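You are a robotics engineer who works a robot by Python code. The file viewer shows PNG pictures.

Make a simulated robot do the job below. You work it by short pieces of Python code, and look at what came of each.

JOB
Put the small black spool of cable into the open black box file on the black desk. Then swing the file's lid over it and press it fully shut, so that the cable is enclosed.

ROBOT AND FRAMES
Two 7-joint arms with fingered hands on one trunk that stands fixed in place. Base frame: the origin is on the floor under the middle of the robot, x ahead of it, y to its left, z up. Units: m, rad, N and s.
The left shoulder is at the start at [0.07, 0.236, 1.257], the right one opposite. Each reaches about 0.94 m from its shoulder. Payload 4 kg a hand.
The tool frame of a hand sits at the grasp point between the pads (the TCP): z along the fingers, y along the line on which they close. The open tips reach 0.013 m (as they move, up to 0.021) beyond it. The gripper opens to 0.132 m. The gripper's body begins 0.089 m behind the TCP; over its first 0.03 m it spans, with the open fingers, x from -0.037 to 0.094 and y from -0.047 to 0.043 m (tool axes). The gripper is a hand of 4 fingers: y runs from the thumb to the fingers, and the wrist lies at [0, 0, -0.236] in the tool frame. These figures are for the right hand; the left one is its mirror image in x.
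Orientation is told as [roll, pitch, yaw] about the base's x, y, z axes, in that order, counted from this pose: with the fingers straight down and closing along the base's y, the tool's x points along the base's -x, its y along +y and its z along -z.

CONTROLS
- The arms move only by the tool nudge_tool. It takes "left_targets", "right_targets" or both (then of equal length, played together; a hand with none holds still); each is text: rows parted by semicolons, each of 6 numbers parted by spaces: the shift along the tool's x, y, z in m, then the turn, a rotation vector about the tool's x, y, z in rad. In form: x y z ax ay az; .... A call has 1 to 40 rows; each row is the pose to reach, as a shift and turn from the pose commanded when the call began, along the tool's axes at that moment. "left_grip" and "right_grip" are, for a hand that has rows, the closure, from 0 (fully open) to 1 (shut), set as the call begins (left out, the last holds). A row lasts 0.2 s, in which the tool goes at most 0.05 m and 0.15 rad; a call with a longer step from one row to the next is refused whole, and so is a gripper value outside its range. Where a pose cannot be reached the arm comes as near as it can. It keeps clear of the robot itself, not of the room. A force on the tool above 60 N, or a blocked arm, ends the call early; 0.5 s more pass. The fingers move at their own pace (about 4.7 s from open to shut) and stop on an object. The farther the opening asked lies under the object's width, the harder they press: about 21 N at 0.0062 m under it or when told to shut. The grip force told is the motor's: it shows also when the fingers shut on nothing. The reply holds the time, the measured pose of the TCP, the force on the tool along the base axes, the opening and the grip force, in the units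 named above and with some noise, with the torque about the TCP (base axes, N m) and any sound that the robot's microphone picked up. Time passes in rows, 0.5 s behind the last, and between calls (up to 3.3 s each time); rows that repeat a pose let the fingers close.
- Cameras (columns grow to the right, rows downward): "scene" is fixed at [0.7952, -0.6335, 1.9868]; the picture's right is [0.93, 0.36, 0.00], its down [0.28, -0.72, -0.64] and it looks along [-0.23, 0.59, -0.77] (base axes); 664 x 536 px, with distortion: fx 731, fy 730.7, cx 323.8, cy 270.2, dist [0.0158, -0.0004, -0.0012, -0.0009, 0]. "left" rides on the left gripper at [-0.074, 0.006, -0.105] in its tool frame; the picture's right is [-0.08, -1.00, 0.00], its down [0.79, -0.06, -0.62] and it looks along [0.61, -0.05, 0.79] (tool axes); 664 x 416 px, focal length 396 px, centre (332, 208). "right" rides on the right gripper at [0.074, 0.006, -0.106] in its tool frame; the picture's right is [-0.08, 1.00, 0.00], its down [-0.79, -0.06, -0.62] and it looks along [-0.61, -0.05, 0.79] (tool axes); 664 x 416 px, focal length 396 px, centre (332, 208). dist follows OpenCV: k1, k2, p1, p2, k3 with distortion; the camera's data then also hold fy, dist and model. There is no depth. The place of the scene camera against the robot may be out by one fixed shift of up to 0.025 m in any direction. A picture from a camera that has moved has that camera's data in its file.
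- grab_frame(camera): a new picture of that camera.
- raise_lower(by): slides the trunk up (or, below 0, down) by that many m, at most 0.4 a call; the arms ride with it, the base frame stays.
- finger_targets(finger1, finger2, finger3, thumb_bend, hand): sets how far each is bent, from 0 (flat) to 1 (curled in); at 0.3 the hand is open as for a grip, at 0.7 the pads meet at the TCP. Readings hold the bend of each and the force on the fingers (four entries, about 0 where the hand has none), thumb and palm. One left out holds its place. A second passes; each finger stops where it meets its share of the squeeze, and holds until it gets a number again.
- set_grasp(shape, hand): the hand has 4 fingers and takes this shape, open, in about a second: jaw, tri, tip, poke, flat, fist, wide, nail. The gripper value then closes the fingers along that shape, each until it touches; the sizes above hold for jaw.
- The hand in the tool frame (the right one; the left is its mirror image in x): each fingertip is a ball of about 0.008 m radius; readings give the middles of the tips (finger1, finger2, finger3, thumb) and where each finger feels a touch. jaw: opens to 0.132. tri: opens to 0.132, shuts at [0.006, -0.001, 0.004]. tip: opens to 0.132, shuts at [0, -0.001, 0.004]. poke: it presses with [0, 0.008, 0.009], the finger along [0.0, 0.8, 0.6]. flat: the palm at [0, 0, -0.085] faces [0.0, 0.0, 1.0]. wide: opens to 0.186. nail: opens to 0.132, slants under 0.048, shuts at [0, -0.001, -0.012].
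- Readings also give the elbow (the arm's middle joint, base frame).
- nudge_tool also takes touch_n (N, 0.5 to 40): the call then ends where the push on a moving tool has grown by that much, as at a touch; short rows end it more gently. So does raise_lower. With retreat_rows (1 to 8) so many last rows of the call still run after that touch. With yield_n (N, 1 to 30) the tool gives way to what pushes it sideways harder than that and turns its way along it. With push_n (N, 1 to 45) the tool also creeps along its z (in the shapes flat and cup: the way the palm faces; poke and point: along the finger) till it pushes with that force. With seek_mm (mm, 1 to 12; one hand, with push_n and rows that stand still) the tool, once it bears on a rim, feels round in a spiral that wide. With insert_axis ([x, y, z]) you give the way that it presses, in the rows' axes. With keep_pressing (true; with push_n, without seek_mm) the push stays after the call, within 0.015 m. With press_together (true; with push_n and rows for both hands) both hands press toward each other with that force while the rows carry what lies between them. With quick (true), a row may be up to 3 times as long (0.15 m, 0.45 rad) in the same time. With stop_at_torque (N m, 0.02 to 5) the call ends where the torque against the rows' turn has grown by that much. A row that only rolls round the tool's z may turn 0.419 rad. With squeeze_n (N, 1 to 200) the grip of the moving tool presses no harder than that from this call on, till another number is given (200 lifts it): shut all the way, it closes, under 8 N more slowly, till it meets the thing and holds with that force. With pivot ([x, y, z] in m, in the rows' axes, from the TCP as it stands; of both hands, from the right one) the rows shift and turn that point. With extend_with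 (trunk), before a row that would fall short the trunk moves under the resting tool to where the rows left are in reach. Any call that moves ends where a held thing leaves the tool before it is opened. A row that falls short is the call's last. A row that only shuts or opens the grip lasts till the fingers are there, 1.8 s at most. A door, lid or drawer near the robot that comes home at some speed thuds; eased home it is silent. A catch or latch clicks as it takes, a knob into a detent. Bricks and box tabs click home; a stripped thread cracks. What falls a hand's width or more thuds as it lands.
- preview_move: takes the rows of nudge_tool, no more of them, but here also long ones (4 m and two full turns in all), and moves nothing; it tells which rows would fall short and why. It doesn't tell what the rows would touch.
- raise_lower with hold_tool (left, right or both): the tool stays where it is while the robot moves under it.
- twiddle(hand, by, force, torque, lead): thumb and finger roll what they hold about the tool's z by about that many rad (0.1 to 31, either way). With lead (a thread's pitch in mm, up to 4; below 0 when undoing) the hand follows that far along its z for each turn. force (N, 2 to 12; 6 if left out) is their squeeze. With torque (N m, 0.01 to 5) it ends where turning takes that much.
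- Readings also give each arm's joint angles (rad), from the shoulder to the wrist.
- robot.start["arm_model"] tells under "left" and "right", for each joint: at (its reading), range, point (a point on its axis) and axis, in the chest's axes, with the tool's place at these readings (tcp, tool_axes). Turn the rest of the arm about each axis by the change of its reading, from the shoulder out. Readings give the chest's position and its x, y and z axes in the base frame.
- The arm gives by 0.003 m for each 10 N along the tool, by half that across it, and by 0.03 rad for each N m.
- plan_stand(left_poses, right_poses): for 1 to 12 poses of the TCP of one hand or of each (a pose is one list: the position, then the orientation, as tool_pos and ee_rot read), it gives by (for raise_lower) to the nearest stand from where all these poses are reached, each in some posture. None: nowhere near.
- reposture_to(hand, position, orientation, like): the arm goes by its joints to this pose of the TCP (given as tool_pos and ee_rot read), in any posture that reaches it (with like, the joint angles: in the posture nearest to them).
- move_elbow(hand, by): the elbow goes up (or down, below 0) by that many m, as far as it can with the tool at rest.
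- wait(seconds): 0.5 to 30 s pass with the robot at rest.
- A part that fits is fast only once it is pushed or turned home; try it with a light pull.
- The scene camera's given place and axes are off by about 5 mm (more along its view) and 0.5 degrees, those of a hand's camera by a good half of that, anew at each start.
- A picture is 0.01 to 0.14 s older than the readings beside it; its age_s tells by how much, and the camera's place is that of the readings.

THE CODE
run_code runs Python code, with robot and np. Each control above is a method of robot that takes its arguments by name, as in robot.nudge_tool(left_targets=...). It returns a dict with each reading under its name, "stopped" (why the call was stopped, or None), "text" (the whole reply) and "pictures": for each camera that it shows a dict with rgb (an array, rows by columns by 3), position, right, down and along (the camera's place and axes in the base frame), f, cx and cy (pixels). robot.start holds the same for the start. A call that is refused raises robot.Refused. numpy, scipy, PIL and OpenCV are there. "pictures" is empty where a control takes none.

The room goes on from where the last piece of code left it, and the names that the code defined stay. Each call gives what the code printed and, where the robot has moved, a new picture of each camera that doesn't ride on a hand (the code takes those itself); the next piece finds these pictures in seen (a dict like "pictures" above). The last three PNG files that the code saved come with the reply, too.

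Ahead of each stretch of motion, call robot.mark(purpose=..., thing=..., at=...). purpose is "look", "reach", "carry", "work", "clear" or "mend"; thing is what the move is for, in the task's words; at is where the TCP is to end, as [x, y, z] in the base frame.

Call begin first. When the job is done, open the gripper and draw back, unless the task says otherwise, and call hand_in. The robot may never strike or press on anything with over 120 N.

Request:
begin()

```text
The code runs in /workdir/runs/start0.
time: 0.0
left_tool_pos: [0.4771, 0.2951, 1.2248]
left_ee_rot: [0.0, 0.003, 0.002]
left_force: [-0.5, -0.4, -0.5]
left_torque: [-0.02, 0.03, -0.01]
left_grip_width: 0.1318
left_grip_force: 0.0
left_shape: jaw
left_bend: [0.3, 0.3, 0.3, 0.3]
left_finger forces: [0.1, 0.0, 0.1, 0.0, 0.1, 0.1]
left_fingertips: [[-0.0225, 0.0739, 0.0051], [-0.0004, 0.0738, 0.0045], [0.0216, 0.0737, 0.0044], [0.0, -0.0758, 0.0043]]
left_joint angles: [-0.339, 2.555, 0.63, 1.817, -1.325, 0.88, -2.285]
left_elbow: [0.1913, 0.4099, 1.5316]
right_tool_pos: [0.476, -0.0925, 1.2003]
right_ee_rot: [0.0, 0.001, -0.001]
right_force: [0.5, 0.4, 0.3]
right_torque: [0.02, -0.02, -0.02]
right_grip_width: 0.1317
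right_grip_force: 0.0
right_shape: jaw
right_bend: [0.3, 0.3, 0.3, 0.3]
right_finger forces: [0.0, 0.0, 0.0, 0.1, 0.0, 0.0]
right_fingertips: [[0.0226, 0.0743, 0.0048], [0.0007, 0.0739, 0.0046], [-0.0236, 0.074, 0.0048], [0.0002, -0.0755, 0.0035]]
right_joint angles: [2.393, 0.379, -1.883, 1.759, -1.461, 0.744, 1.3]
right_elbow: [0.3043, -0.337, 1.4963]
trunk travel left (down, up): [-0.737, 0.203]
chest position: [0.0032, 0.0005, 1.2582]
chest axes: [[1.0, 0.0004, -0.0031], [-0.0004, 1.0, -0.0006], [0.0031, 0.0006, 1.0]]
at 0 s; pictures: scene
```

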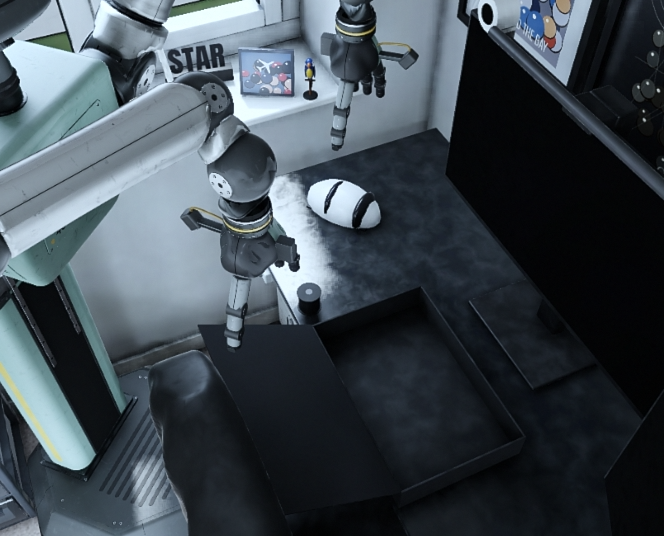

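```python
from PIL import Image
import cv2
print(robot.start.keys())
print(robot.start['arm_model'])
P={}
for c in ['scene','left','right']:
    r=robot.grab_frame(camera=c)
    p=r['pictures'][c]; P[c]=p
    print({k:v for k,v in p.items() if k!='rgb'})
def save(p,name,s=2,g=0.55,crop=None):
    im=p['rgb'] if isinstance(p,dict) else p
    if crop: im=im[crop[1]:crop[3],crop[0]:crop[2]]
    im=(255*(im/255.)**g).astype(np.uint8)
    im=cv2.resize(im,None,fx=s,fy=s,interpolation=cv2.INTER_CUBIC)
    Image.fromarray(im).save(name)
for c in P: save(P[c],c+'.png')
```

```text
dict_keys(['stopped', 'text', 'time', 'left_tool_pos', 'left_ee_rot', 'left_force', 'left_torque', 'left_grip_width', 'left_grip_force', 'left_shape', 'left_bend', 'left_finger forces', 'left_fingertips', 'left_joint angles', 'left_elbow', 'right_tool_pos', 'right_ee_rot', 'right_force', 'right_torque', 'right_grip_width', 'right_grip_force', 'right_shape', 'right_bend', 'right_finger forces', 'right_fingertips', 'right_joint angles', 'right_elbow', 'trunk travel left (down, up)', 'chest position', 'chest axes', 'pictures', 'arm_model'])
{'left': {'at': [-0.33807, 2.55499, 0.62919, 1.81671, -1.3254, 0.87965, -2.28446], 'range': [[-1.15192, 2.96706], [-0.40143, 2.56563], [-2.56563, 2.56563], [0.03491, 2.51327], [-1.46608, 1.46608], [-2.00713, 2.00713], [-3.00197, 3.00197]], 'point': [[0.0661, 0.1615, 0.0006], [0.0661, 0.2347, 0.0006], [0.0946, 0.2923, 0.0826], [0.1885, 0.4114, 0.2753], [0.4214, 0.2536, 0.2572], [0.4673, 0.2933, 0.2075], [0.4676, 0.2933, 0.1525]], 'axis': [[0.0, -1.0, -0.0006], [0.9445, 0.0002, -0.3287], [-0.2737, -0.553, -0.7869], [0.4087, 0.6737, -0.6156], [-0.4774, -0.4171, -0.7734], [-0.6552, 0.7555, -0.003], [-0.0054, -0.0007, 1.0]], 'slides': [False, False, False, False, False, False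, False], 'tcp': [0.4686, 0.2934, -0.0289], 'tool_axes': [[-1.0, -0.0008, -0.0054], [-0.0008, 1.0, 0.0007], [0.0054, 0.0007, -1.0]]}, 'right': {'at': [2.39354, 0.37821, -1.88286, 1.75982, -1.46049, 0.74316, 1.30062], 'range': [[-1.15192, 2.96706], [-0.40143, 2.56563], [-2.56563, 2.56563], [0.03491, 2.51327], [-1.46608, 1.46608], [-2.00713, 2.00713], [-3.00197, 3.00197]], 'point': [[0.0661, -0.1631, 0.0004], [0.0661, -0.2363, 0.0003], [0.1317, -0.2748, 0.0715], [0.2995, -0.337, 0.2392], [0.4161, -0.0803, 0.2385], [0.4676, -0.0944, 0.181], [0.4679, -0.0944, 0.126]], 'axis': [[0.0, -1.0, -0.0006], [0.7351, 0.0004, -0.6779], [0.63, -0.3697, 0.6829], [-0.6227, 0.2849, 0.7287], [0.706, -0.1969, 0.6803], [0.2667, 0.9638, 0.0021], [0.0054, 0.0007, -1.0]], 'slides': [False, False, False, False, False, False, False], 'tcp': [0.4689, -0.0943, -0.0554], 'tool_axes': [[-1.0, -0.0002, -0.0054], [-0.0002, 1.0, 0.0007], [0.0054, 0.0007, -1.0]]}}
{'position': array([ 0.7952, -0.6335,  1.9868]), 'right': array([0.9334, 0.3588, 0.    ]), 'down': array([ 0.2771, -0.7207, -0.6355]), 'along': array([-0.228 ,  0.5932, -0.7721]), 'f': 731.0, 'cx': 323.8, 'cy': 270.2, 'fy': 730.7, 'dist': array([ 0.0158, -0.0004, -0.0012, -0.0009,  0.    ]), 'model': 'radial', 'age_s': 0.111}
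{'position': array([0.5496, 0.301 , 1.3293]), 'right': array([ 0.0792, -0.9969,  0.    ]), 'down': array([-0.7849, -0.0623,  0.6165]), 'along': array([-0.6146, -0.0488, -0.7873]), 'f': 396.0, 'cx': 332.0, 'cy': 208.0, 'age_s': 0.086}
{'position': array([ 0.4016, -0.0862,  1.305 ]), 'right': array([7.820e-02, 9.969e-01, 3.000e-04]), 'down': array([ 0.7845, -0.0617,  0.617 ]), 'along': array([ 0.6152, -0.048 , -0.7869]), 'f': 396.0, 'cx': 332.0, 'cy': 208.0, 'age_s': 0.087}
at 0 s; pictures: scene.png, left.png, right.png
```

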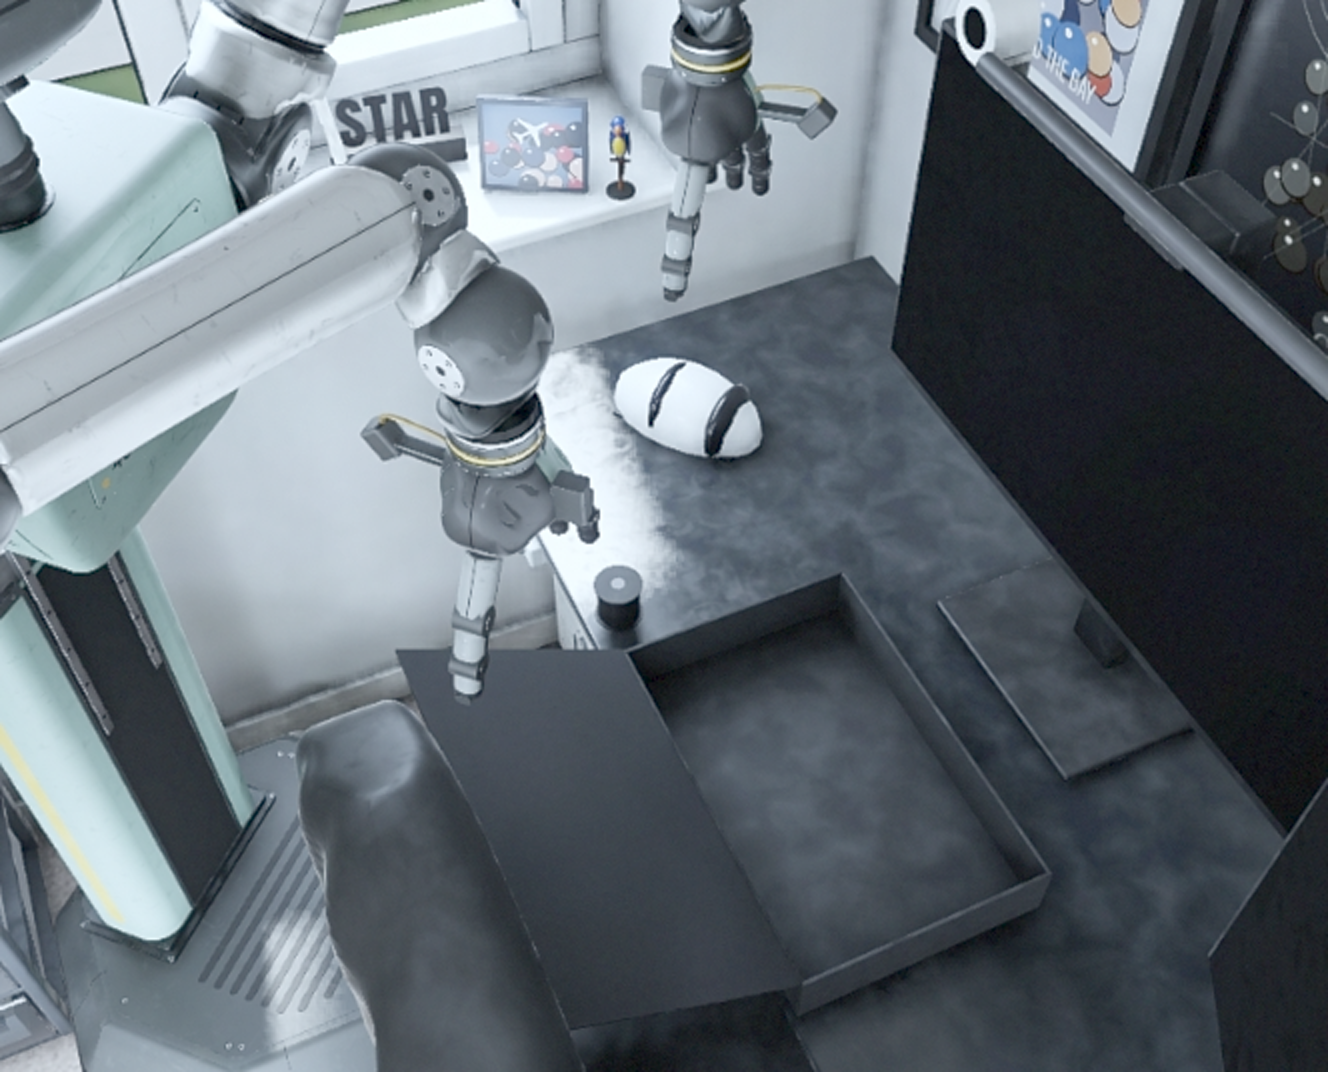

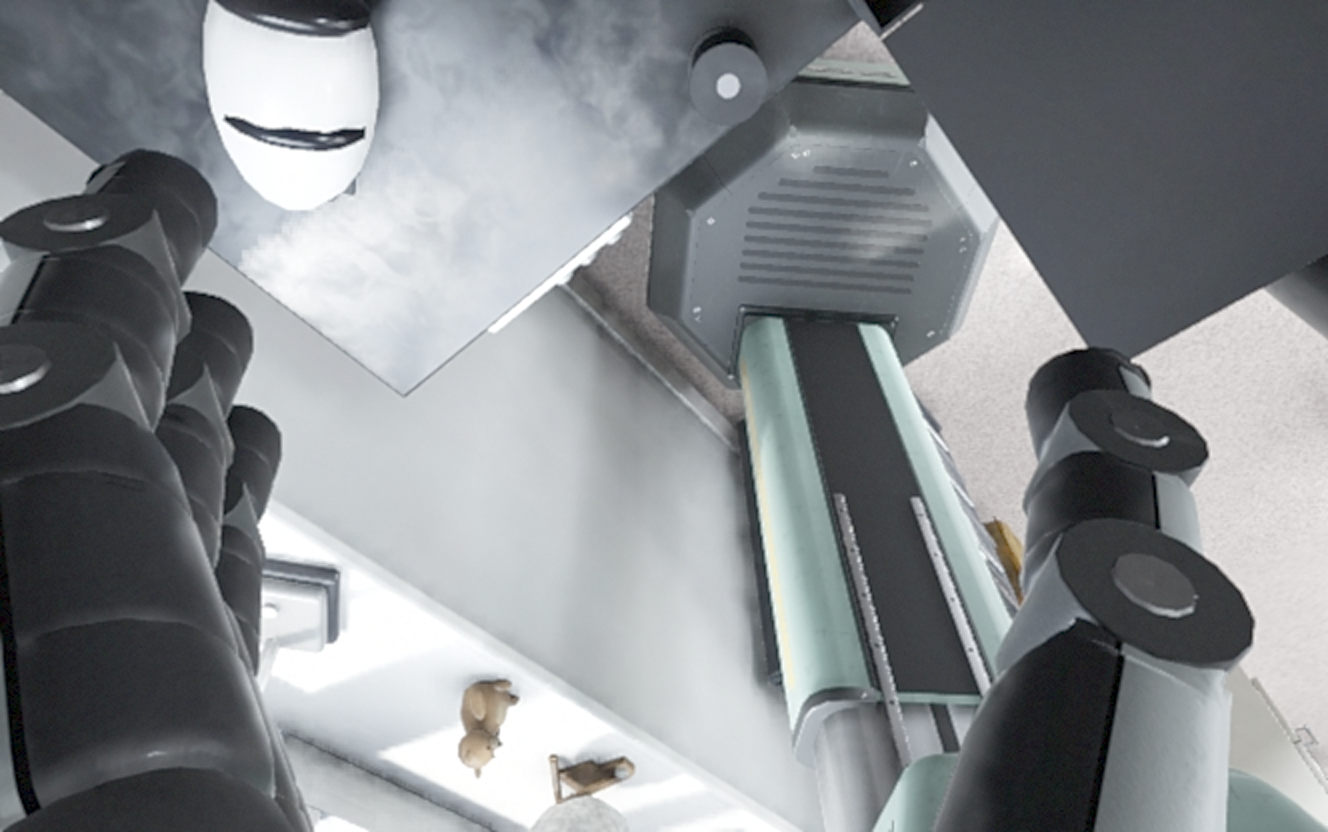

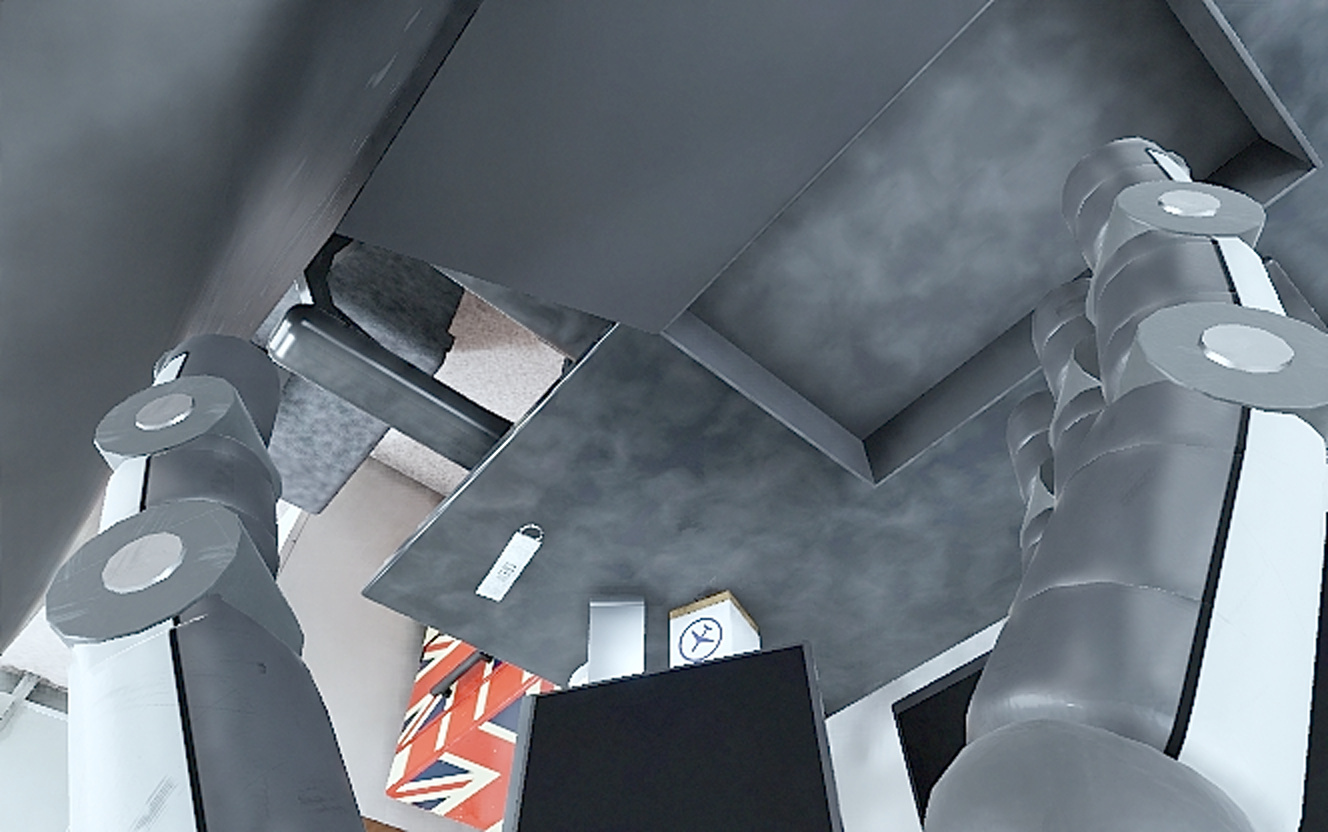

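```python
def ray(p,u,v):
    if 'dist' in p:
        K=np.array([[p['f'],0,p['cx']],[0,p.get('fy',p['f']),p['cy']],[0,0,1]])
        x,y=cv2.undistortPoints(np.array([[[u,v]]],float),K,np.array(p['dist']))[0,0]
    else:
        x=(u-p['cx'])/p['f']; y=(v-p['cy'])/p['f']
    d=p['right']*x+p['down']*y+p['along']
    return np.array(p['position']),d/np.linalg.norm(d)
def proj(p,X):
    d=np.array(X)-p['position']; x=d@p['right']/(d@p['along']); y=d@p['down']/(d@p['along'])
    if 'dist' in p:
        k1,k2,p1,p2,k3=p['dist']; r2=x*x+y*y; f=1+k1*r2+k2*r2*r2
        x,y=x*f+2*p1*x*y+p2*(r2+2*x*x), y*f+p1*(r2+2*y*y)+2*p2*x*y
    return np.array([x*p['f']+p['cx'],y*p.get('fy',p['f'])+p['cy']])
def tri(*obs):
    A=np.zeros((3,3));b=np.zeros(3);R=[]
    for p,u,v in obs:
        o,d=ray(p,u,v);M=np.eye(3)-np.outer(d,d);A+=M;b+=M@o;R.append((M,o))
    X=np.linalg.solve(A,b)
    return X,[round(float(np.linalg.norm(M@(X-o))),4) for M,o in R]
def onz(p,u,v,z):
    o,d=ray(p,u,v);return o+d*(z-o[2])/d[2]
np.set_printoptions(precision=4,suppress=True)
S,L,Rr=P['scene'],P['left'],P['right']
def h(p,u,v): return (p,(u-0.5)/2,(v-0.5)/2)
print('A',tri(h(S,628,652),h(L,884,36)))
print('B',tri(h(S,843,574),h(Rr,1319,166)))
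print('C',tri(h(S,1049,873),h(Rr,876,484)))
print('D',tri(h(S,800,987),h(Rr,661,334)))
print('F',tri(h(S,570,1029),h(Rr,335,233)))
print('E',tri(h(S,397,650),h(L,1108,372)))
print('spool',tri(h(S,618,583),h(L,728,85)))
for k in ['left','right']:
    for t in robot.start[k+'_fingertips']:
        X=np.array(robot.start[k+'_tool_pos'])+np.array(t)*[-1,1,-1]
        print(k,proj(S,X)*2+.5)
save(S,'a.png',6,0.5,(260,260,380,360))
save(L,'b.png',6,0.6,(320,0,480,100))
save(S,'c.png',4,0.4,(270,380,560,536))
```

```text
A (array([0.4557, 0.153 , 0.7788]), [0.0154, 0.0154])
B (array([0.6422, 0.3525, 0.7545]), [0.0056, 0.0056])
C (array([0.9161, 0.0694, 0.7672]), [0.0004, 0.0004])
D (array([ 0.7369, -0.1155,  0.7691]), [0.0005, 0.0005])
F (array([ 0.5831, -0.2733,  0.9043]), [0.0107, 0.0107])
E (array([ 0.2989, -0.0019,  0.9128]), [0.0136, 0.0136])
spool (array([0.4103, 0.2459, 0.7593]), [0.0128, 0.0128])
left [745.8161 170.9721]
left [721.4323 164.8025]
left [697.3146 159.1837]
left [659.3992 271.0798]
right [511.7127 491.9297]
right [539.3423 500.375 ]
right [570.6467 509.6896]
right [448.0867 659.8635]
at 0 s; pictures: a.png, b.png, c.png
```

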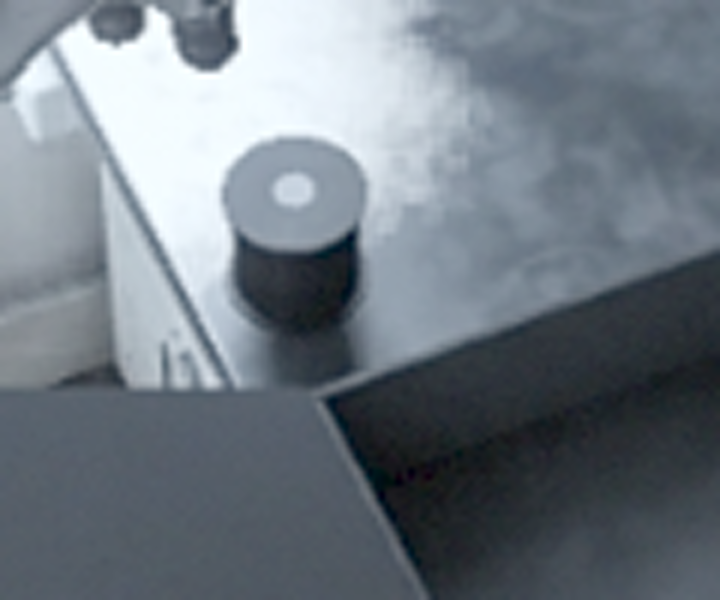

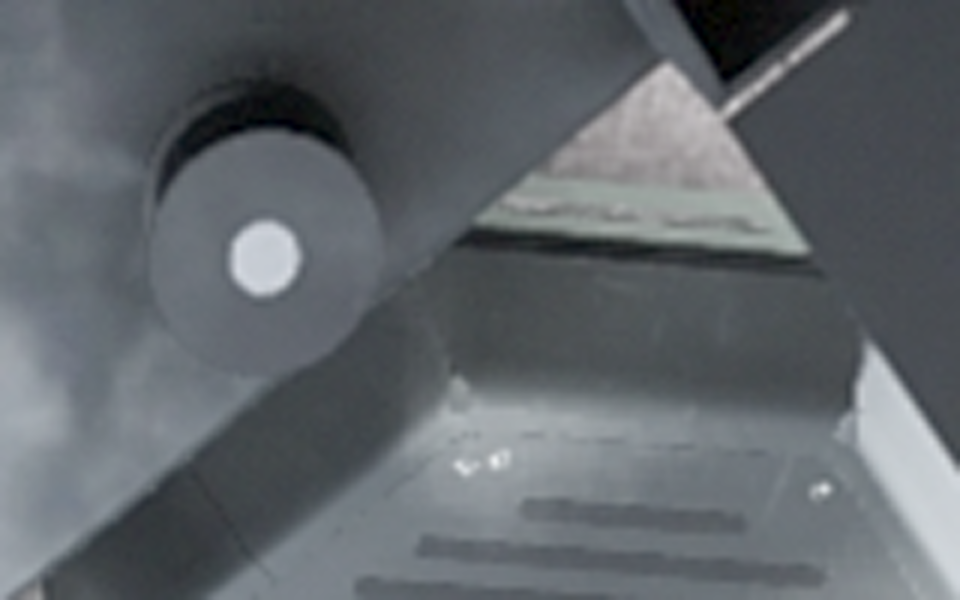

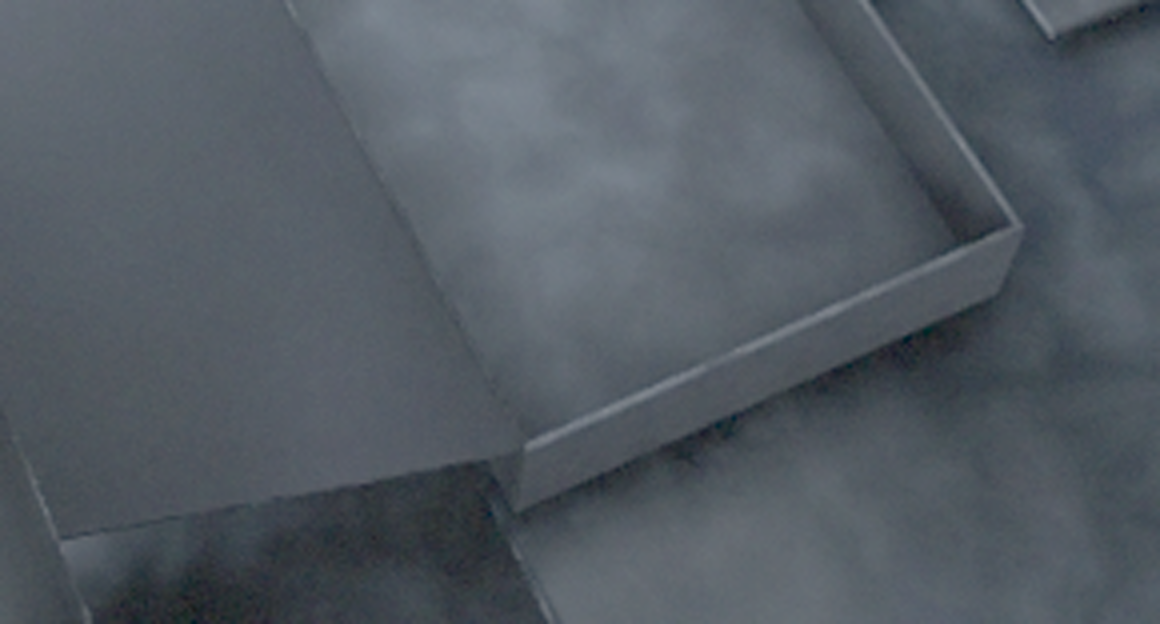

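```python
def grid(p,name,crop,s=8,g=0.55,step=10,marks=[]):
    im=p['rgb'][crop[1]:crop[3],crop[0]:crop[2]]
    im=(255*(im/255.)**g).astype(np.uint8)
    im=cv2.resize(im,None,fx=s,fy=s,interpolation=cv2.INTER_CUBIC).copy()
    for u in range(-(-crop[0]//step)*step,crop[2],step):
        x=int((u-crop[0]+.5)*s);cv2.line(im,(x,0),(x,8),(255,255,0),1);cv2.putText(im,str(u),(x-12,20),0,0.4,(255,255,0))
        for v in range(-(-crop[1]//step)*step,crop[3],step):
            cv2.circle(im,(x,int((v-crop[1]+.5)*s)),1,(255,255,0),-1)
    for v in range(-(-crop[1]//step)*step,crop[3],step):
        y=int((v-crop[1]+.5)*s);cv2.putText(im,str(v),(0,y+4),0,0.4,(255,255,0))
    for X in marks:
        u,v=proj(p,X); cv2.circle(im,(int((u-crop[0]+.5)*s),int((v-crop[1]+.5)*s)),3,(255,0,0),1)
    if name: Image.fromarray(im).save(name)
    return im
grid(S,'a.png',(205,240,325,360));grid(S,'b.png',(315,65,405,160),10);grid(S,'c.png',(250,110,460,240),6)
```

```text
at 0 s; pictures: a.png, b.png, c.png
```

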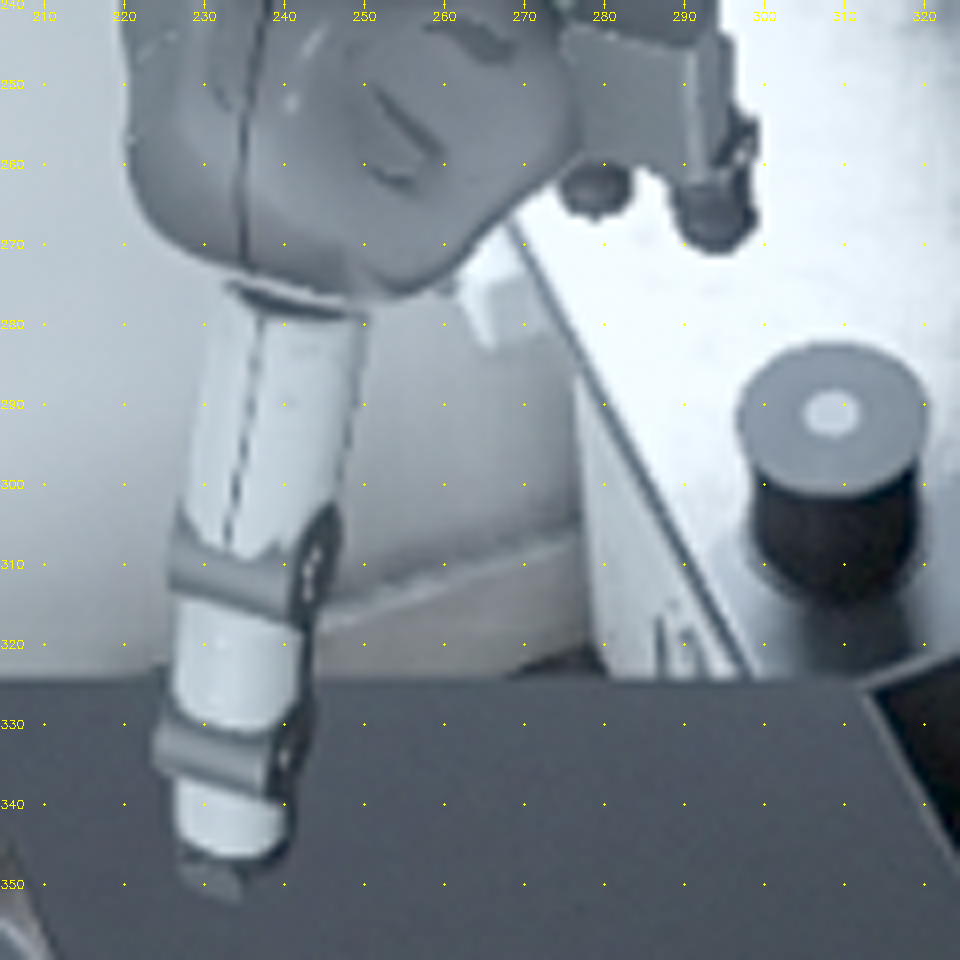

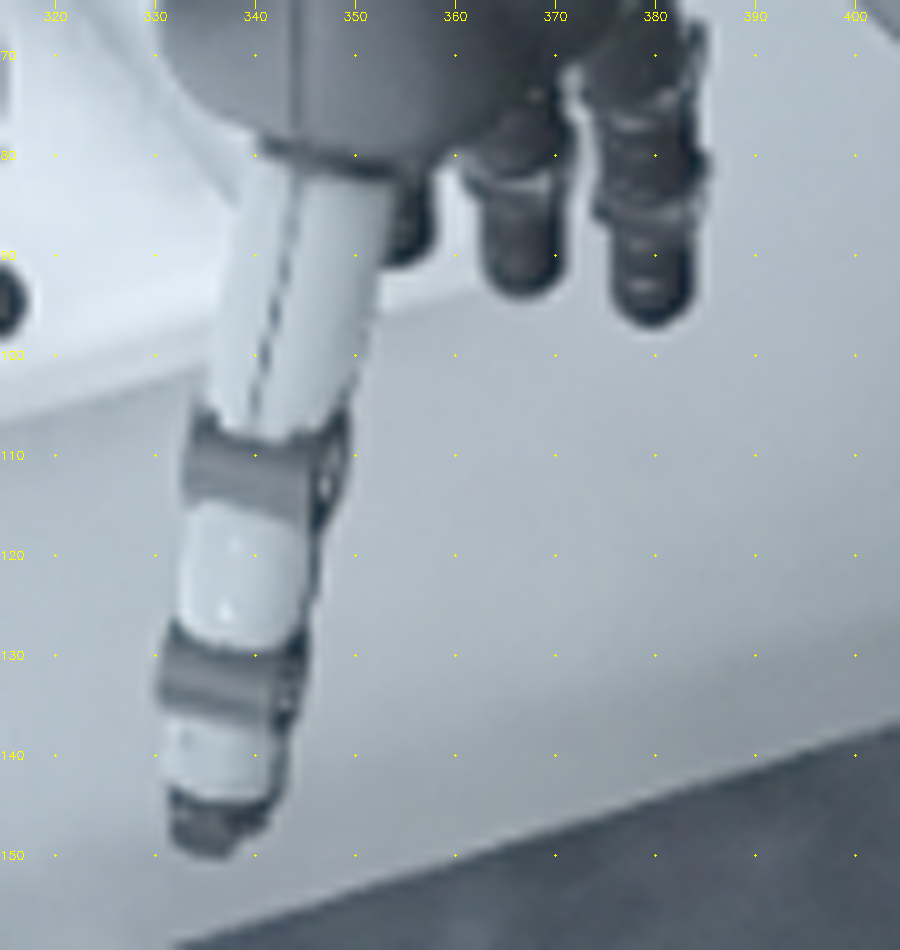

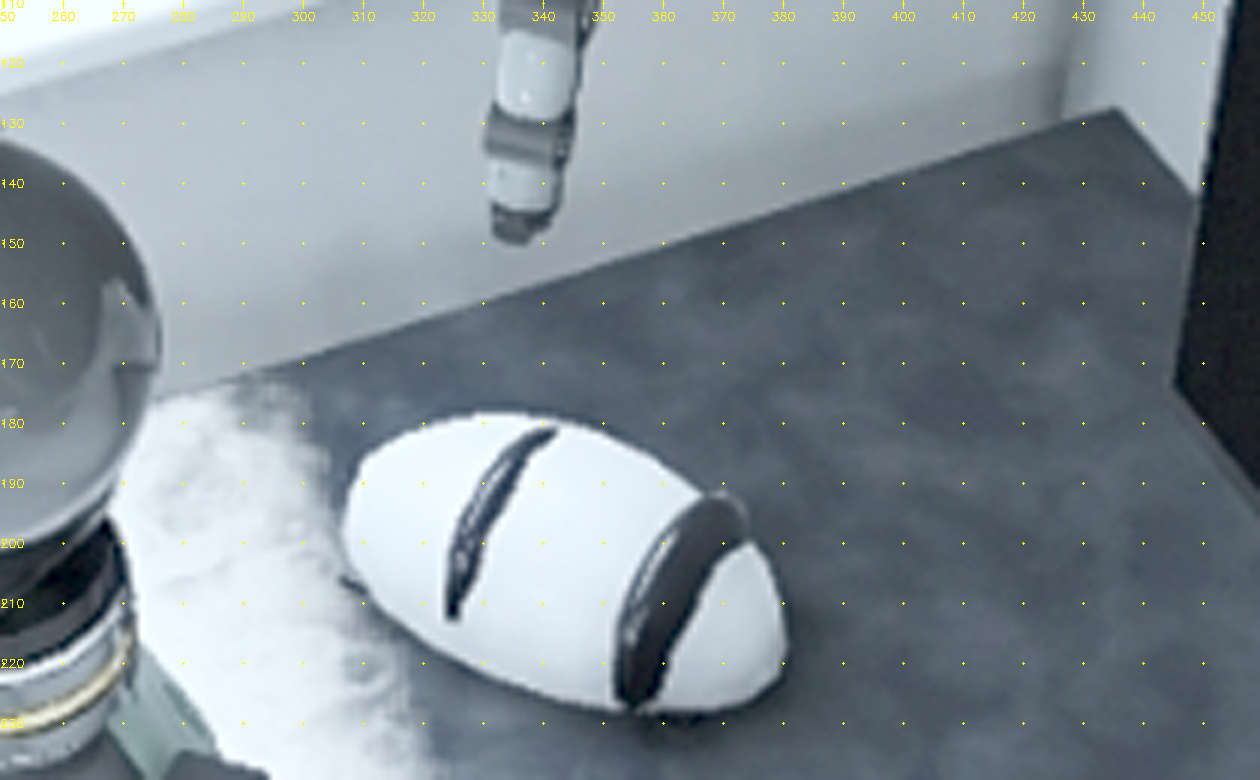

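```python
from scipy.optimize import least_squares
from scipy.spatial.transform import Rotation as Rot
def adj(p,dp,dr):
    q=dict(p);R=Rot.from_rotvec(dr).as_matrix()
    q['position']=p['position']+dp
    for k in ['right','down','along']: q[k]=R@p[k]
    return q
def tipw(k,i): return np.array(robot.start[k+'_tool_pos'])+np.array(robot.start[k+'_fingertips'][i])*[-1,1,-1]
tips=[(tipw('left',0),(379.7,93)),(tipw('left',1),(366.7,90.2)),(tipw('left',2),(354,87.2)),(tipw('left',3),(336.5,144)),
(tipw('right',1),(279,262)),(tipw('right',2),(294,266)),(tipw('right',3),(233,343.5))]
def boxpts(b):
    ax,ay,z,yaw,Ln,W,th=b
    u=np.array([np.cos(yaw),np.sin(yaw),0]);v=np.array([np.sin(yaw),-np.cos(yaw),0]);A=np.array([ax,ay,z])
    l=u*np.cos(th)+np.array([0,0,1])*np.sin(th)
    return dict(A=A,B=A+u*W,C=A+u*W+v*Ln,D=A+v*Ln,E=A+l*W,F=A+l*W+v*Ln)
hh=lambda u,v:((u-.5)/2,(v-.5)/2)
obs=[('A',0,(312.3,325.3)),('B',0,hh(843,574)),('C',0,hh(1050,873)),('D',0,(401,492.5)),('E',0,hh(397,650)),('F',0,hh(570,1029)),
('A',1,(440.3,20)),('B',2,hh(1321,166)),('C',2,hh(876,485)),('D',2,hh(661,334)),('F',2,hh(335,233)),('sp',0,(308.4,291.2)),('sp',1,(363.7,42.5))]
def cams(x): return [adj(p,x[6*i:6*i+3],x[6*i+3:6*i+6]) for i,p in enumerate([S,L,Rr])]
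def dline(p,X,Y,uv):
    a,b=proj(p,X),proj(p,Y);d=(b-a)/np.linalg.norm(b-a);w=np.array(uv)-a
    return d[0]*w[1]-d[1]*w[0]
def res(x):
    C=cams(x);B=boxpts(x[18:25]);B['sp']=x[25:28];r=[]
    for X,uv in tips: r+=list((proj(C[0],X)-uv)/1.0)
    for n,i,uv in obs: r+=list((proj(C[i],B[n])-uv)/1.0)
    r+=[dline(C[1],B['A'],B['E'],hh(1088,345)),dline(C[1],B['E'],B['F'],hh(1135,357)),dline(C[1],B['E'],B['F'],hh(1326,254)),dline(C[2],B['D'],B['A'],hh(993,2)),dline(C[2],B['F'],B['E'],hh(481,2))]
    r+=list(x[0:3]/0.015)+list(x[3:6]/0.006)+list(x[6:9]/0.003)+list(x[9:12]/0.005)+list(x[12:15]/0.003)+list(x[15:18]/0.005)
    return np.array(r)
x0=np.r_[np.zeros(18),0.456,0.153,0.77,0.8,0.38,0.26,2.6,0.41,0.246,0.76]
sol=least_squares(res,x0,loss='soft_l1');x=sol.x
print(x[:18].reshape(3,6),x[18:25],x[25:]);print(res(x).round(1))
Bx=boxpts(x[18:25]);print(Bx)
S2,L2,R2=cams(x)
print(np.sqrt(np.diag(np.linalg.inv(sol.jac.T@sol.jac))))
```

```text
[[-0.021   0.0106  0.0004  0.0015  0.0028 -0.0064]
 [ 0.0058 -0.0012  0.0001 -0.0016 -0.0052  0.0022]
 [ 0.0013  0.0026 -0.0018  0.004  -0.0011 -0.0006]] [0.4509 0.1548 0.7969 0.7865 0.3773 0.2502 2.6056] [0.4112 0.2448 0.7812]
[-0.3  0.3  0.3  0.   0.8  0.2  0.3  0.4 -0.9 -0.6 -0.   0.1  0.4 -0.2
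 -1.4  0.2 -0.2 -2.1  0.5 -0.4 -0.1 -0.5  0.6  0.2 -5.7  1.   0.2 -0.8
  0.5  0.3 -0.1  1.8 -1.8 -1.4  0.5 -0.1  0.5  0.2 -0.   0.3 -0.  -0.3
  0.2  3.5 -1.2 -1.4  0.7  0.   0.2  0.5 -1.1  1.9 -0.4  0.  -0.3 -1.
  0.4  0.4  0.9 -0.6  0.8 -0.2 -0.1]
{'A': array([0.4509, 0.1548, 0.7969]), 'B': array([0.6277, 0.332 , 0.7969]), 'C': array([0.8948, 0.0655, 0.7969]), 'D': array([ 0.718 , -0.1117,  0.7969]), 'E': array([0.299 , 0.0025, 0.9247]), 'F': array([ 0.5661, -0.264 ,  0.9247])}
[0.0055 0.0031 0.0068 0.0046 0.0054 0.0031 0.0047 0.003  0.0026 0.0048
 0.0072 0.0047 0.0026 0.0034 0.0028 0.005  0.0044 0.004  0.0026 0.0028
 0.0052 0.0038 0.0028 0.0021 0.0111 0.0032 0.0034 0.007 ]
at 0 s; pictures: none, as the robot has not moved
```

```python
for n,p,uv in [('C',S2,(518.9,452.9)),('D',S2,(399.5,507.5)),('C',R2,hh(863,440)),('B',R2,hh(1259,137)),('B',S2,hh(838,610))]:
    r=least_squares(lambda z: proj(p,np.r_[Bx[n][:2],z])-uv,[0.72]);print(n,r.x,r.fun)
sp=x[25:28]
print('diam',np.linalg.norm(onz(S2,296.6,291.5,sp[2])-onz(S2,320.6,291.5,sp[2])),np.linalg.norm(onz(L2,344.5,42.5,sp[2])-onz(L2,383.5,42.5,sp[2])))
print('monitor base',onz(S2,*hh(938,601),0.745),onz(S2,*hh(1066,778),0.745),onz(S2,*hh(1195,730),0.745))
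print('desk corner',onz(S2,435.5,127,0.73),onz(L2,*hh(405,396),0.73),onz(R2,*hh(362,594),0.73),onz(L2,*hh(862,22),0.73),onz(R2,*hh(616,324),0.73))
circ=lambda c,r:[np.array(c)+[r*np.cos(a),r*np.sin(a),0] for a in np.linspace(0,6.28,16)]
grid(S2,'a.png',(285,270,335,335),14,marks=circ(sp,0.025)+circ(sp-[0,0,0.047],0.025)+[Bx['A']])
grid(R2,'b.png',(0,0,400,260),3,0.6,step=20,marks=list(Bx.values()))
grid(S2,'c.png',(120,300,440,536),4,0.45,step=20,marks=list(Bx.values()))
```

```text
C [0.7308] [-1.1493 -0.5216]
D [0.7307] [-1.575  -0.3084]
C [0.7314] [-1.0709  0.3326]
B [0.7307] [ 1.2445 -2.2132]
B [0.7278] [-0.9044 -0.1464]
diam 0.050178482145413685 0.051615689003036334
monitor base [0.728  0.3682 0.745 ] [0.8948 0.2003 0.745 ] [1.0046 0.2999 0.745 ]
desk corner [0.5088 0.9158 0.73  ] [0.0974 0.5054 0.73  ] [ 1.0749 -0.4723  0.73  ] [0.4473 0.1528 0.73  ] [ 0.7498 -0.1495  0.73  ]
at 0 s; pictures: a.png, b.png, c.png
```

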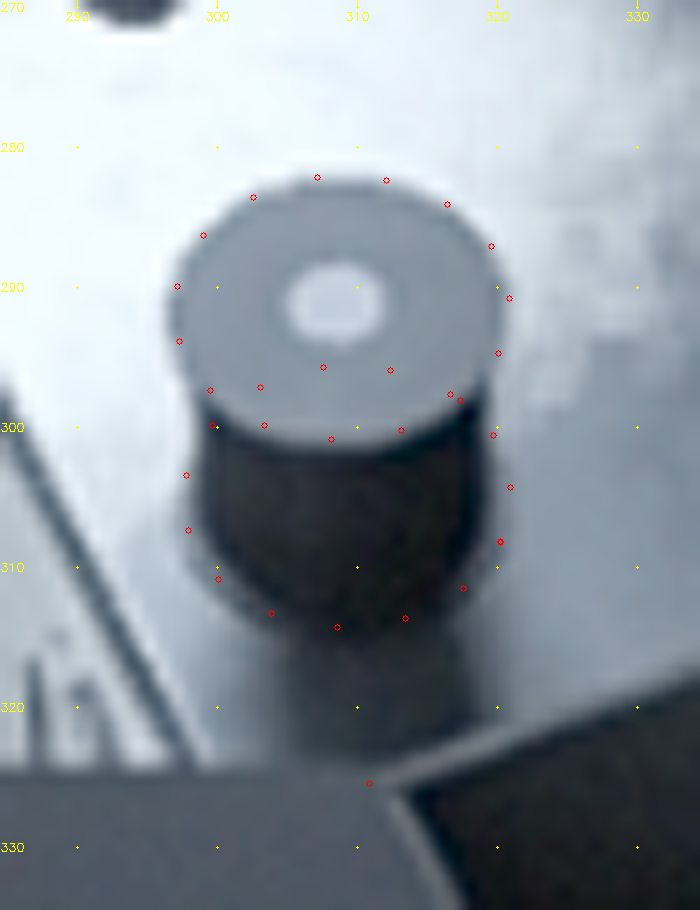

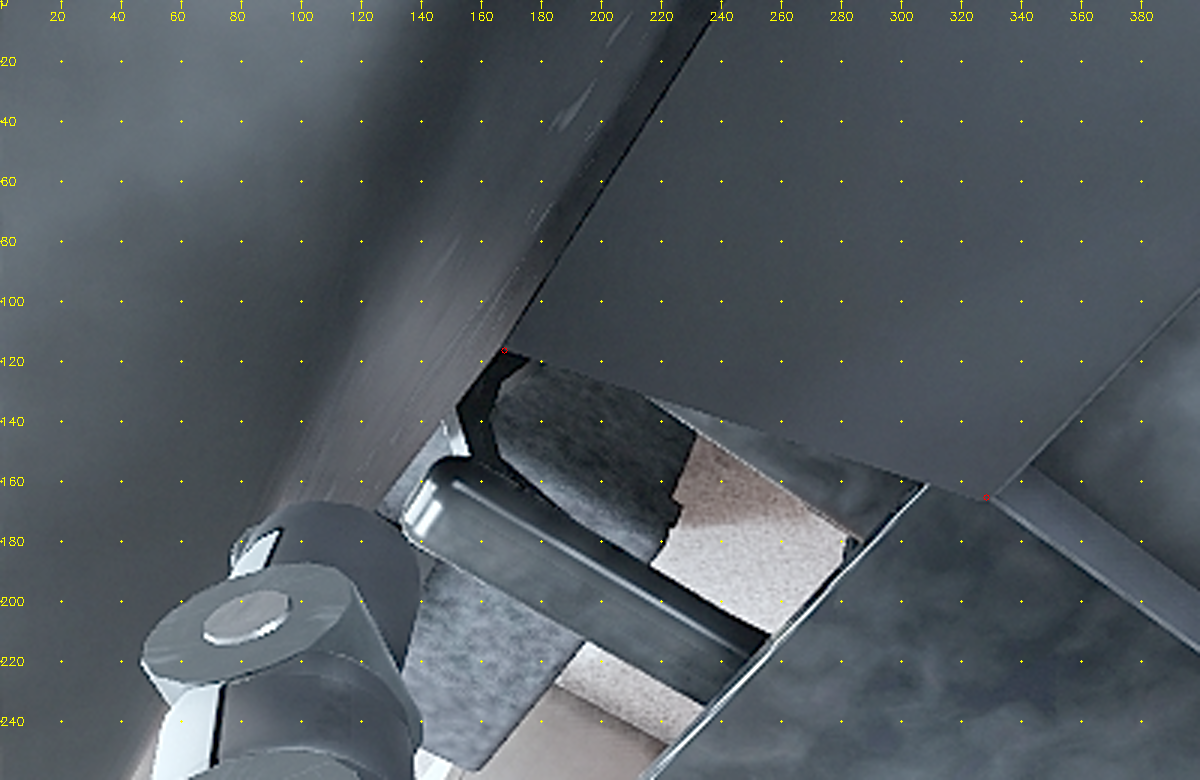

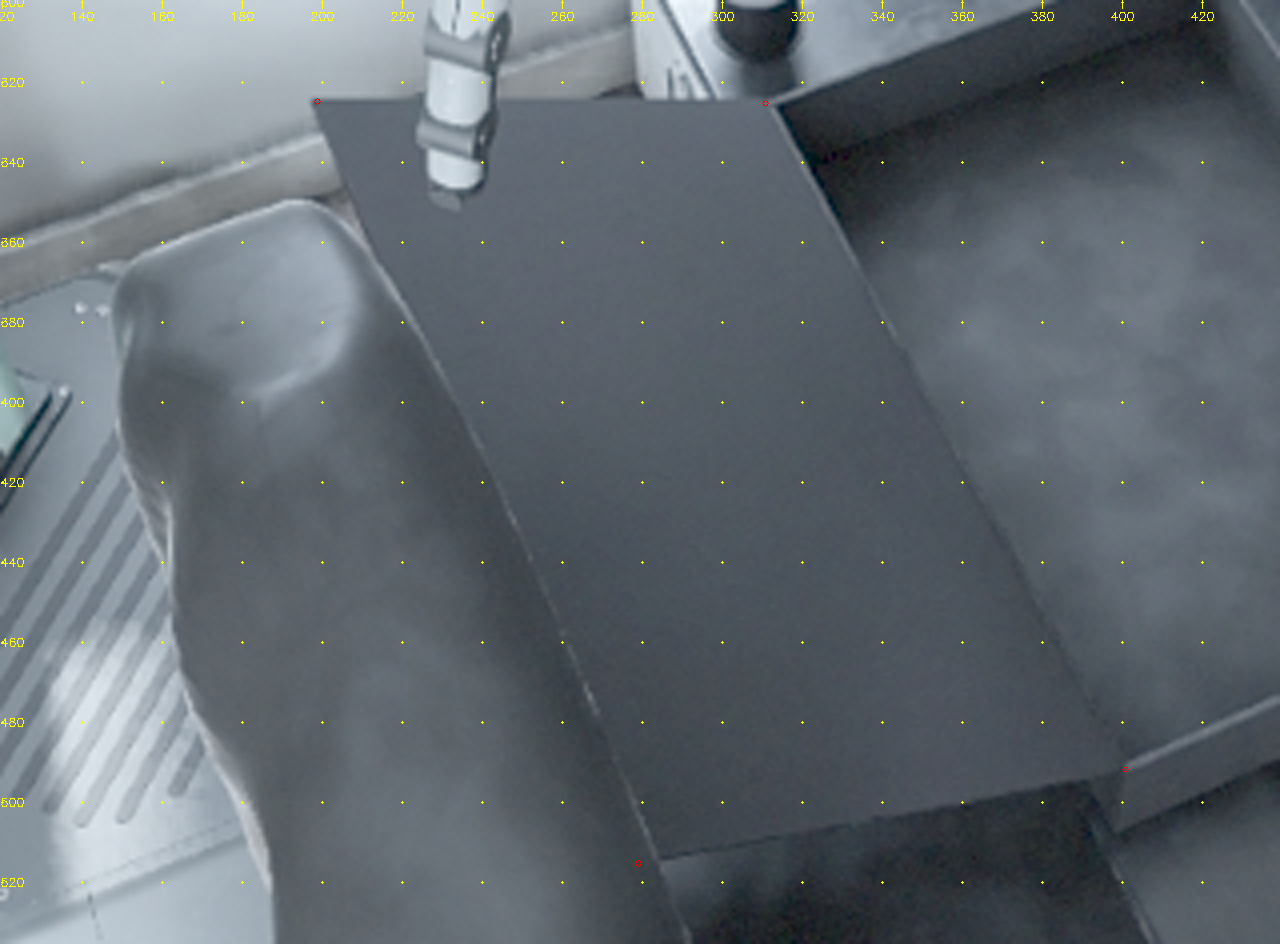

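```python
obs=[o for o in obs if not(o[0]=='F' and o[1]==0)]
sol=least_squares(res,x,loss='soft_l1');x=sol.x
print(x[:18].reshape(3,6),x[18:25],x[25:]);print(res(x).round(1))
Bx=boxpts(x[18:25]);print(Bx);S2,L2,R2=cams(x);sp=x[25:28].copy();cal=x.copy()
yaw=x[21];U=np.array([np.cos(yaw),np.sin(yaw),0]);V=np.array([np.sin(yaw),-np.cos(yaw),0]);Z=np.array([0,0,1.]);A0=Bx['A'].copy()
def bc(X): d=np.array(X)-A0; return np.array([d@U,d@V,X[2]])
def wc(u,v,z): X=A0+U*u+V*v; X[2]=z; return X
print('spool',bc(sp))
# egg
for a,b in [((325,212.5),hh(364,133)),((342,181),hh(226,119)),((333,190),hh(290,137))]:
    X,e=tri((S2,*a),(L2,*b));print('egg',X,bc(X),e)
# lines parallel to U: intersect planes in (v,z)
def lineU(o1,o2,ax=1):
    M=[];b=[]
    for p,u,v in (o1,o2):
        o,d=ray(p,u,v);ob=bc(o);db=np.array([d@U,d@V,d[2]])
        n=np.array([db[2],-db[ax]]);M.append(n);b.append(n@ob[[ax,2]])
    return np.linalg.solve(M,b)
print('sill edge v,z',lineU((S2,*hh(600,226)),(L2,*hh(500,652))))
print('skirting v,z',lineU((S2,*hh(300,703)),(L2,*hh(650,370))))
print('chair front tangent u,z',lineU((S2,270,480),(R2,*hh(305,272)),0))
for z in [1.0,1.05,1.1,1.15]:
    print(z,[bc(onz(S2,u,v,z)) for u,v in [(195,349),(150,367),(215,368),(270,480),(187,520)]])
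for z in [.7,.8,.9,1.0]: print('L chair',z,bc(onz(L2,*hh(1268,290),z)),bc(onz(L2,*hh(1326,338),z)))
# finger joints in tool frame from left camera
def tool_R(rpy): return Rot.from_euler('xyz',rpy).as_matrix()@np.diag([-1,1,-1.])
Rl=tool_R(robot.start['left_ee_rot']);pl=np.array(robot.start['left_tool_pos'])
for n,uv,xx in [('th mid',(1155,585),-.011),('th dist',(1140,425),-.010),('f dist',(76,218),-.033),('f mid',(10,368),-.034)]:
    o,d=ray(L,*hh(*uv));o=Rl.T@(o-pl);d=Rl.T@d;print(n,o+d*(xx-o[0])/d[0])
print('column',tri((S2,*hh(258,815)),(L2,*hh(750,318))),tri((S2,*hh(170,945)),(L2,*hh(890,325))))
print('chest corner rays',[onz(S2,*hh(100,570),z) for z in (0.9,1.0,1.1)],[onz(S2,*hh(236,395),z) for z in (0.9,1.0,1.1)])
```

```text
[[-0.0195  0.0115  0.0021  0.0001  0.0031 -0.0051]
 [ 0.0053 -0.0012 -0.0001 -0.0016 -0.0056  0.0018]
 [-0.0001  0.0015 -0.0013  0.0049 -0.0011 -0.0024]] [0.4504 0.1548 0.7966 0.7857 0.3785 0.2507 2.6141] [0.4106 0.2448 0.78  ]
[-0.2  0.3  0.4  0.   0.9  0.2  0.3  0.5 -1.  -0.6 -0.2  0.1  0.2 -0.2
 -1.5 -0.1 -0.  -2.3  0.5  0.  -0.4 -0.2 -0.2  0.7  0.3 -0.8  0.5  0.4
 -0.   2.1 -1.7 -0.8  0.4 -0.3  0.5  0.2 -0.   0.3 -0.1 -0.2  0.2  3.1
 -0.8 -1.3  0.8  0.1  0.   0.5 -0.9  1.8 -0.4 -0.  -0.3 -1.1  0.4 -0.
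  0.5 -0.4  1.  -0.2 -0.5]
{'A': array([0.4504, 0.1548, 0.7966]), 'B': array([0.6277, 0.3321, 0.7966]), 'C': array([0.8954, 0.0646, 0.7966]), 'D': array([ 0.7182, -0.1127,  0.7966]), 'E': array([0.2973, 0.0016, 0.9228]), 'F': array([ 0.565 , -0.266 ,  0.9228])}
spool [ 0.0355 -0.0918  0.78  ]
egg [0.3492 0.5009 0.7473] [ 0.1733 -0.3163  0.7473] [0.0008, 0.0008]
egg [0.3631 0.5803 0.7824] [ 0.2392 -0.3626  0.7824] [0.0002, 0.0002]
egg [0.3568 0.5363 0.7905] [ 0.2037 -0.3359  0.7905] [0.0001, 0.0001]
sill edge v,z [-2.4016 -0.7172]
skirting v,z [-0.6328  0.0122]
chair front tangent u,z [-0.2155  1.0096]
1.0 [array([-0.243 ,  0.0987,  1.    ]), array([-0.3181,  0.1018,  1.    ]), array([-0.2253,  0.146 ,  1.    ]), array([-0.2144,  0.3545,  1.    ]), array([-0.3387,  0.3609,  1.    ])]
1.05 [array([-0.2468,  0.1331,  1.05  ]), array([-0.3182,  0.136 ,  1.05  ]), array([-0.23 ,  0.178,  1.05 ]), array([-0.2198,  0.3759,  1.05  ]), array([-0.3377,  0.382 ,  1.05  ])]
1.1 [array([-0.2507,  0.1675,  1.1   ]), array([-0.3183,  0.1703,  1.1   ]), array([-0.2348,  0.21  ,  1.1   ]), array([-0.2251,  0.3974,  1.1   ]), array([-0.3368,  0.4032,  1.1   ])]
1.15 [array([-0.2546,  0.2019,  1.15  ]), array([-0.3183,  0.2045,  1.15  ]), array([-0.2396,  0.242 ,  1.15  ]), array([-0.2304,  0.4189,  1.15  ]), array([-0.3358,  0.4243,  1.15  ])]
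L chair 0.7 [-0.4373  0.1609  0.7   ] [-0.5264  0.1875  0.7   ]
L chair 0.8 [-0.3398  0.1308  0.8   ] [-0.4147  0.1531  0.8   ]
L chair 0.9 [-0.2423  0.1006  0.9   ] [-0.303   0.1188  0.9   ]
L chair 1.0 [-0.1447  0.0705  1.    ] [-0.1913  0.0844  1.    ]
th mid [-0.011  -0.0509 -0.0497]
th dist [-0.01   -0.0643 -0.02  ]
f dist [-0.033   0.0645 -0.0265]
f mid [-0.034   0.0532 -0.0544]
column (array([-0.0792,  0.1061,  0.2207]), [0.0086, 0.0086]) (array([-0.063 , -0.109 ,  0.2552]), [0.0008, 0.0008])
chest corner rays [array([-0.0188,  0.0006,  0.9   ]), array([ 0.0541, -0.0566,  1.    ]), array([ 0.1271, -0.1138,  1.1   ])] [array([-0.0208,  0.2506,  0.9   ]), array([0.0524, 0.1705, 1.    ]), array([0.1255, 0.0904, 1.1   ])]
at 0 s; pictures: none, as the robot has not moved
```

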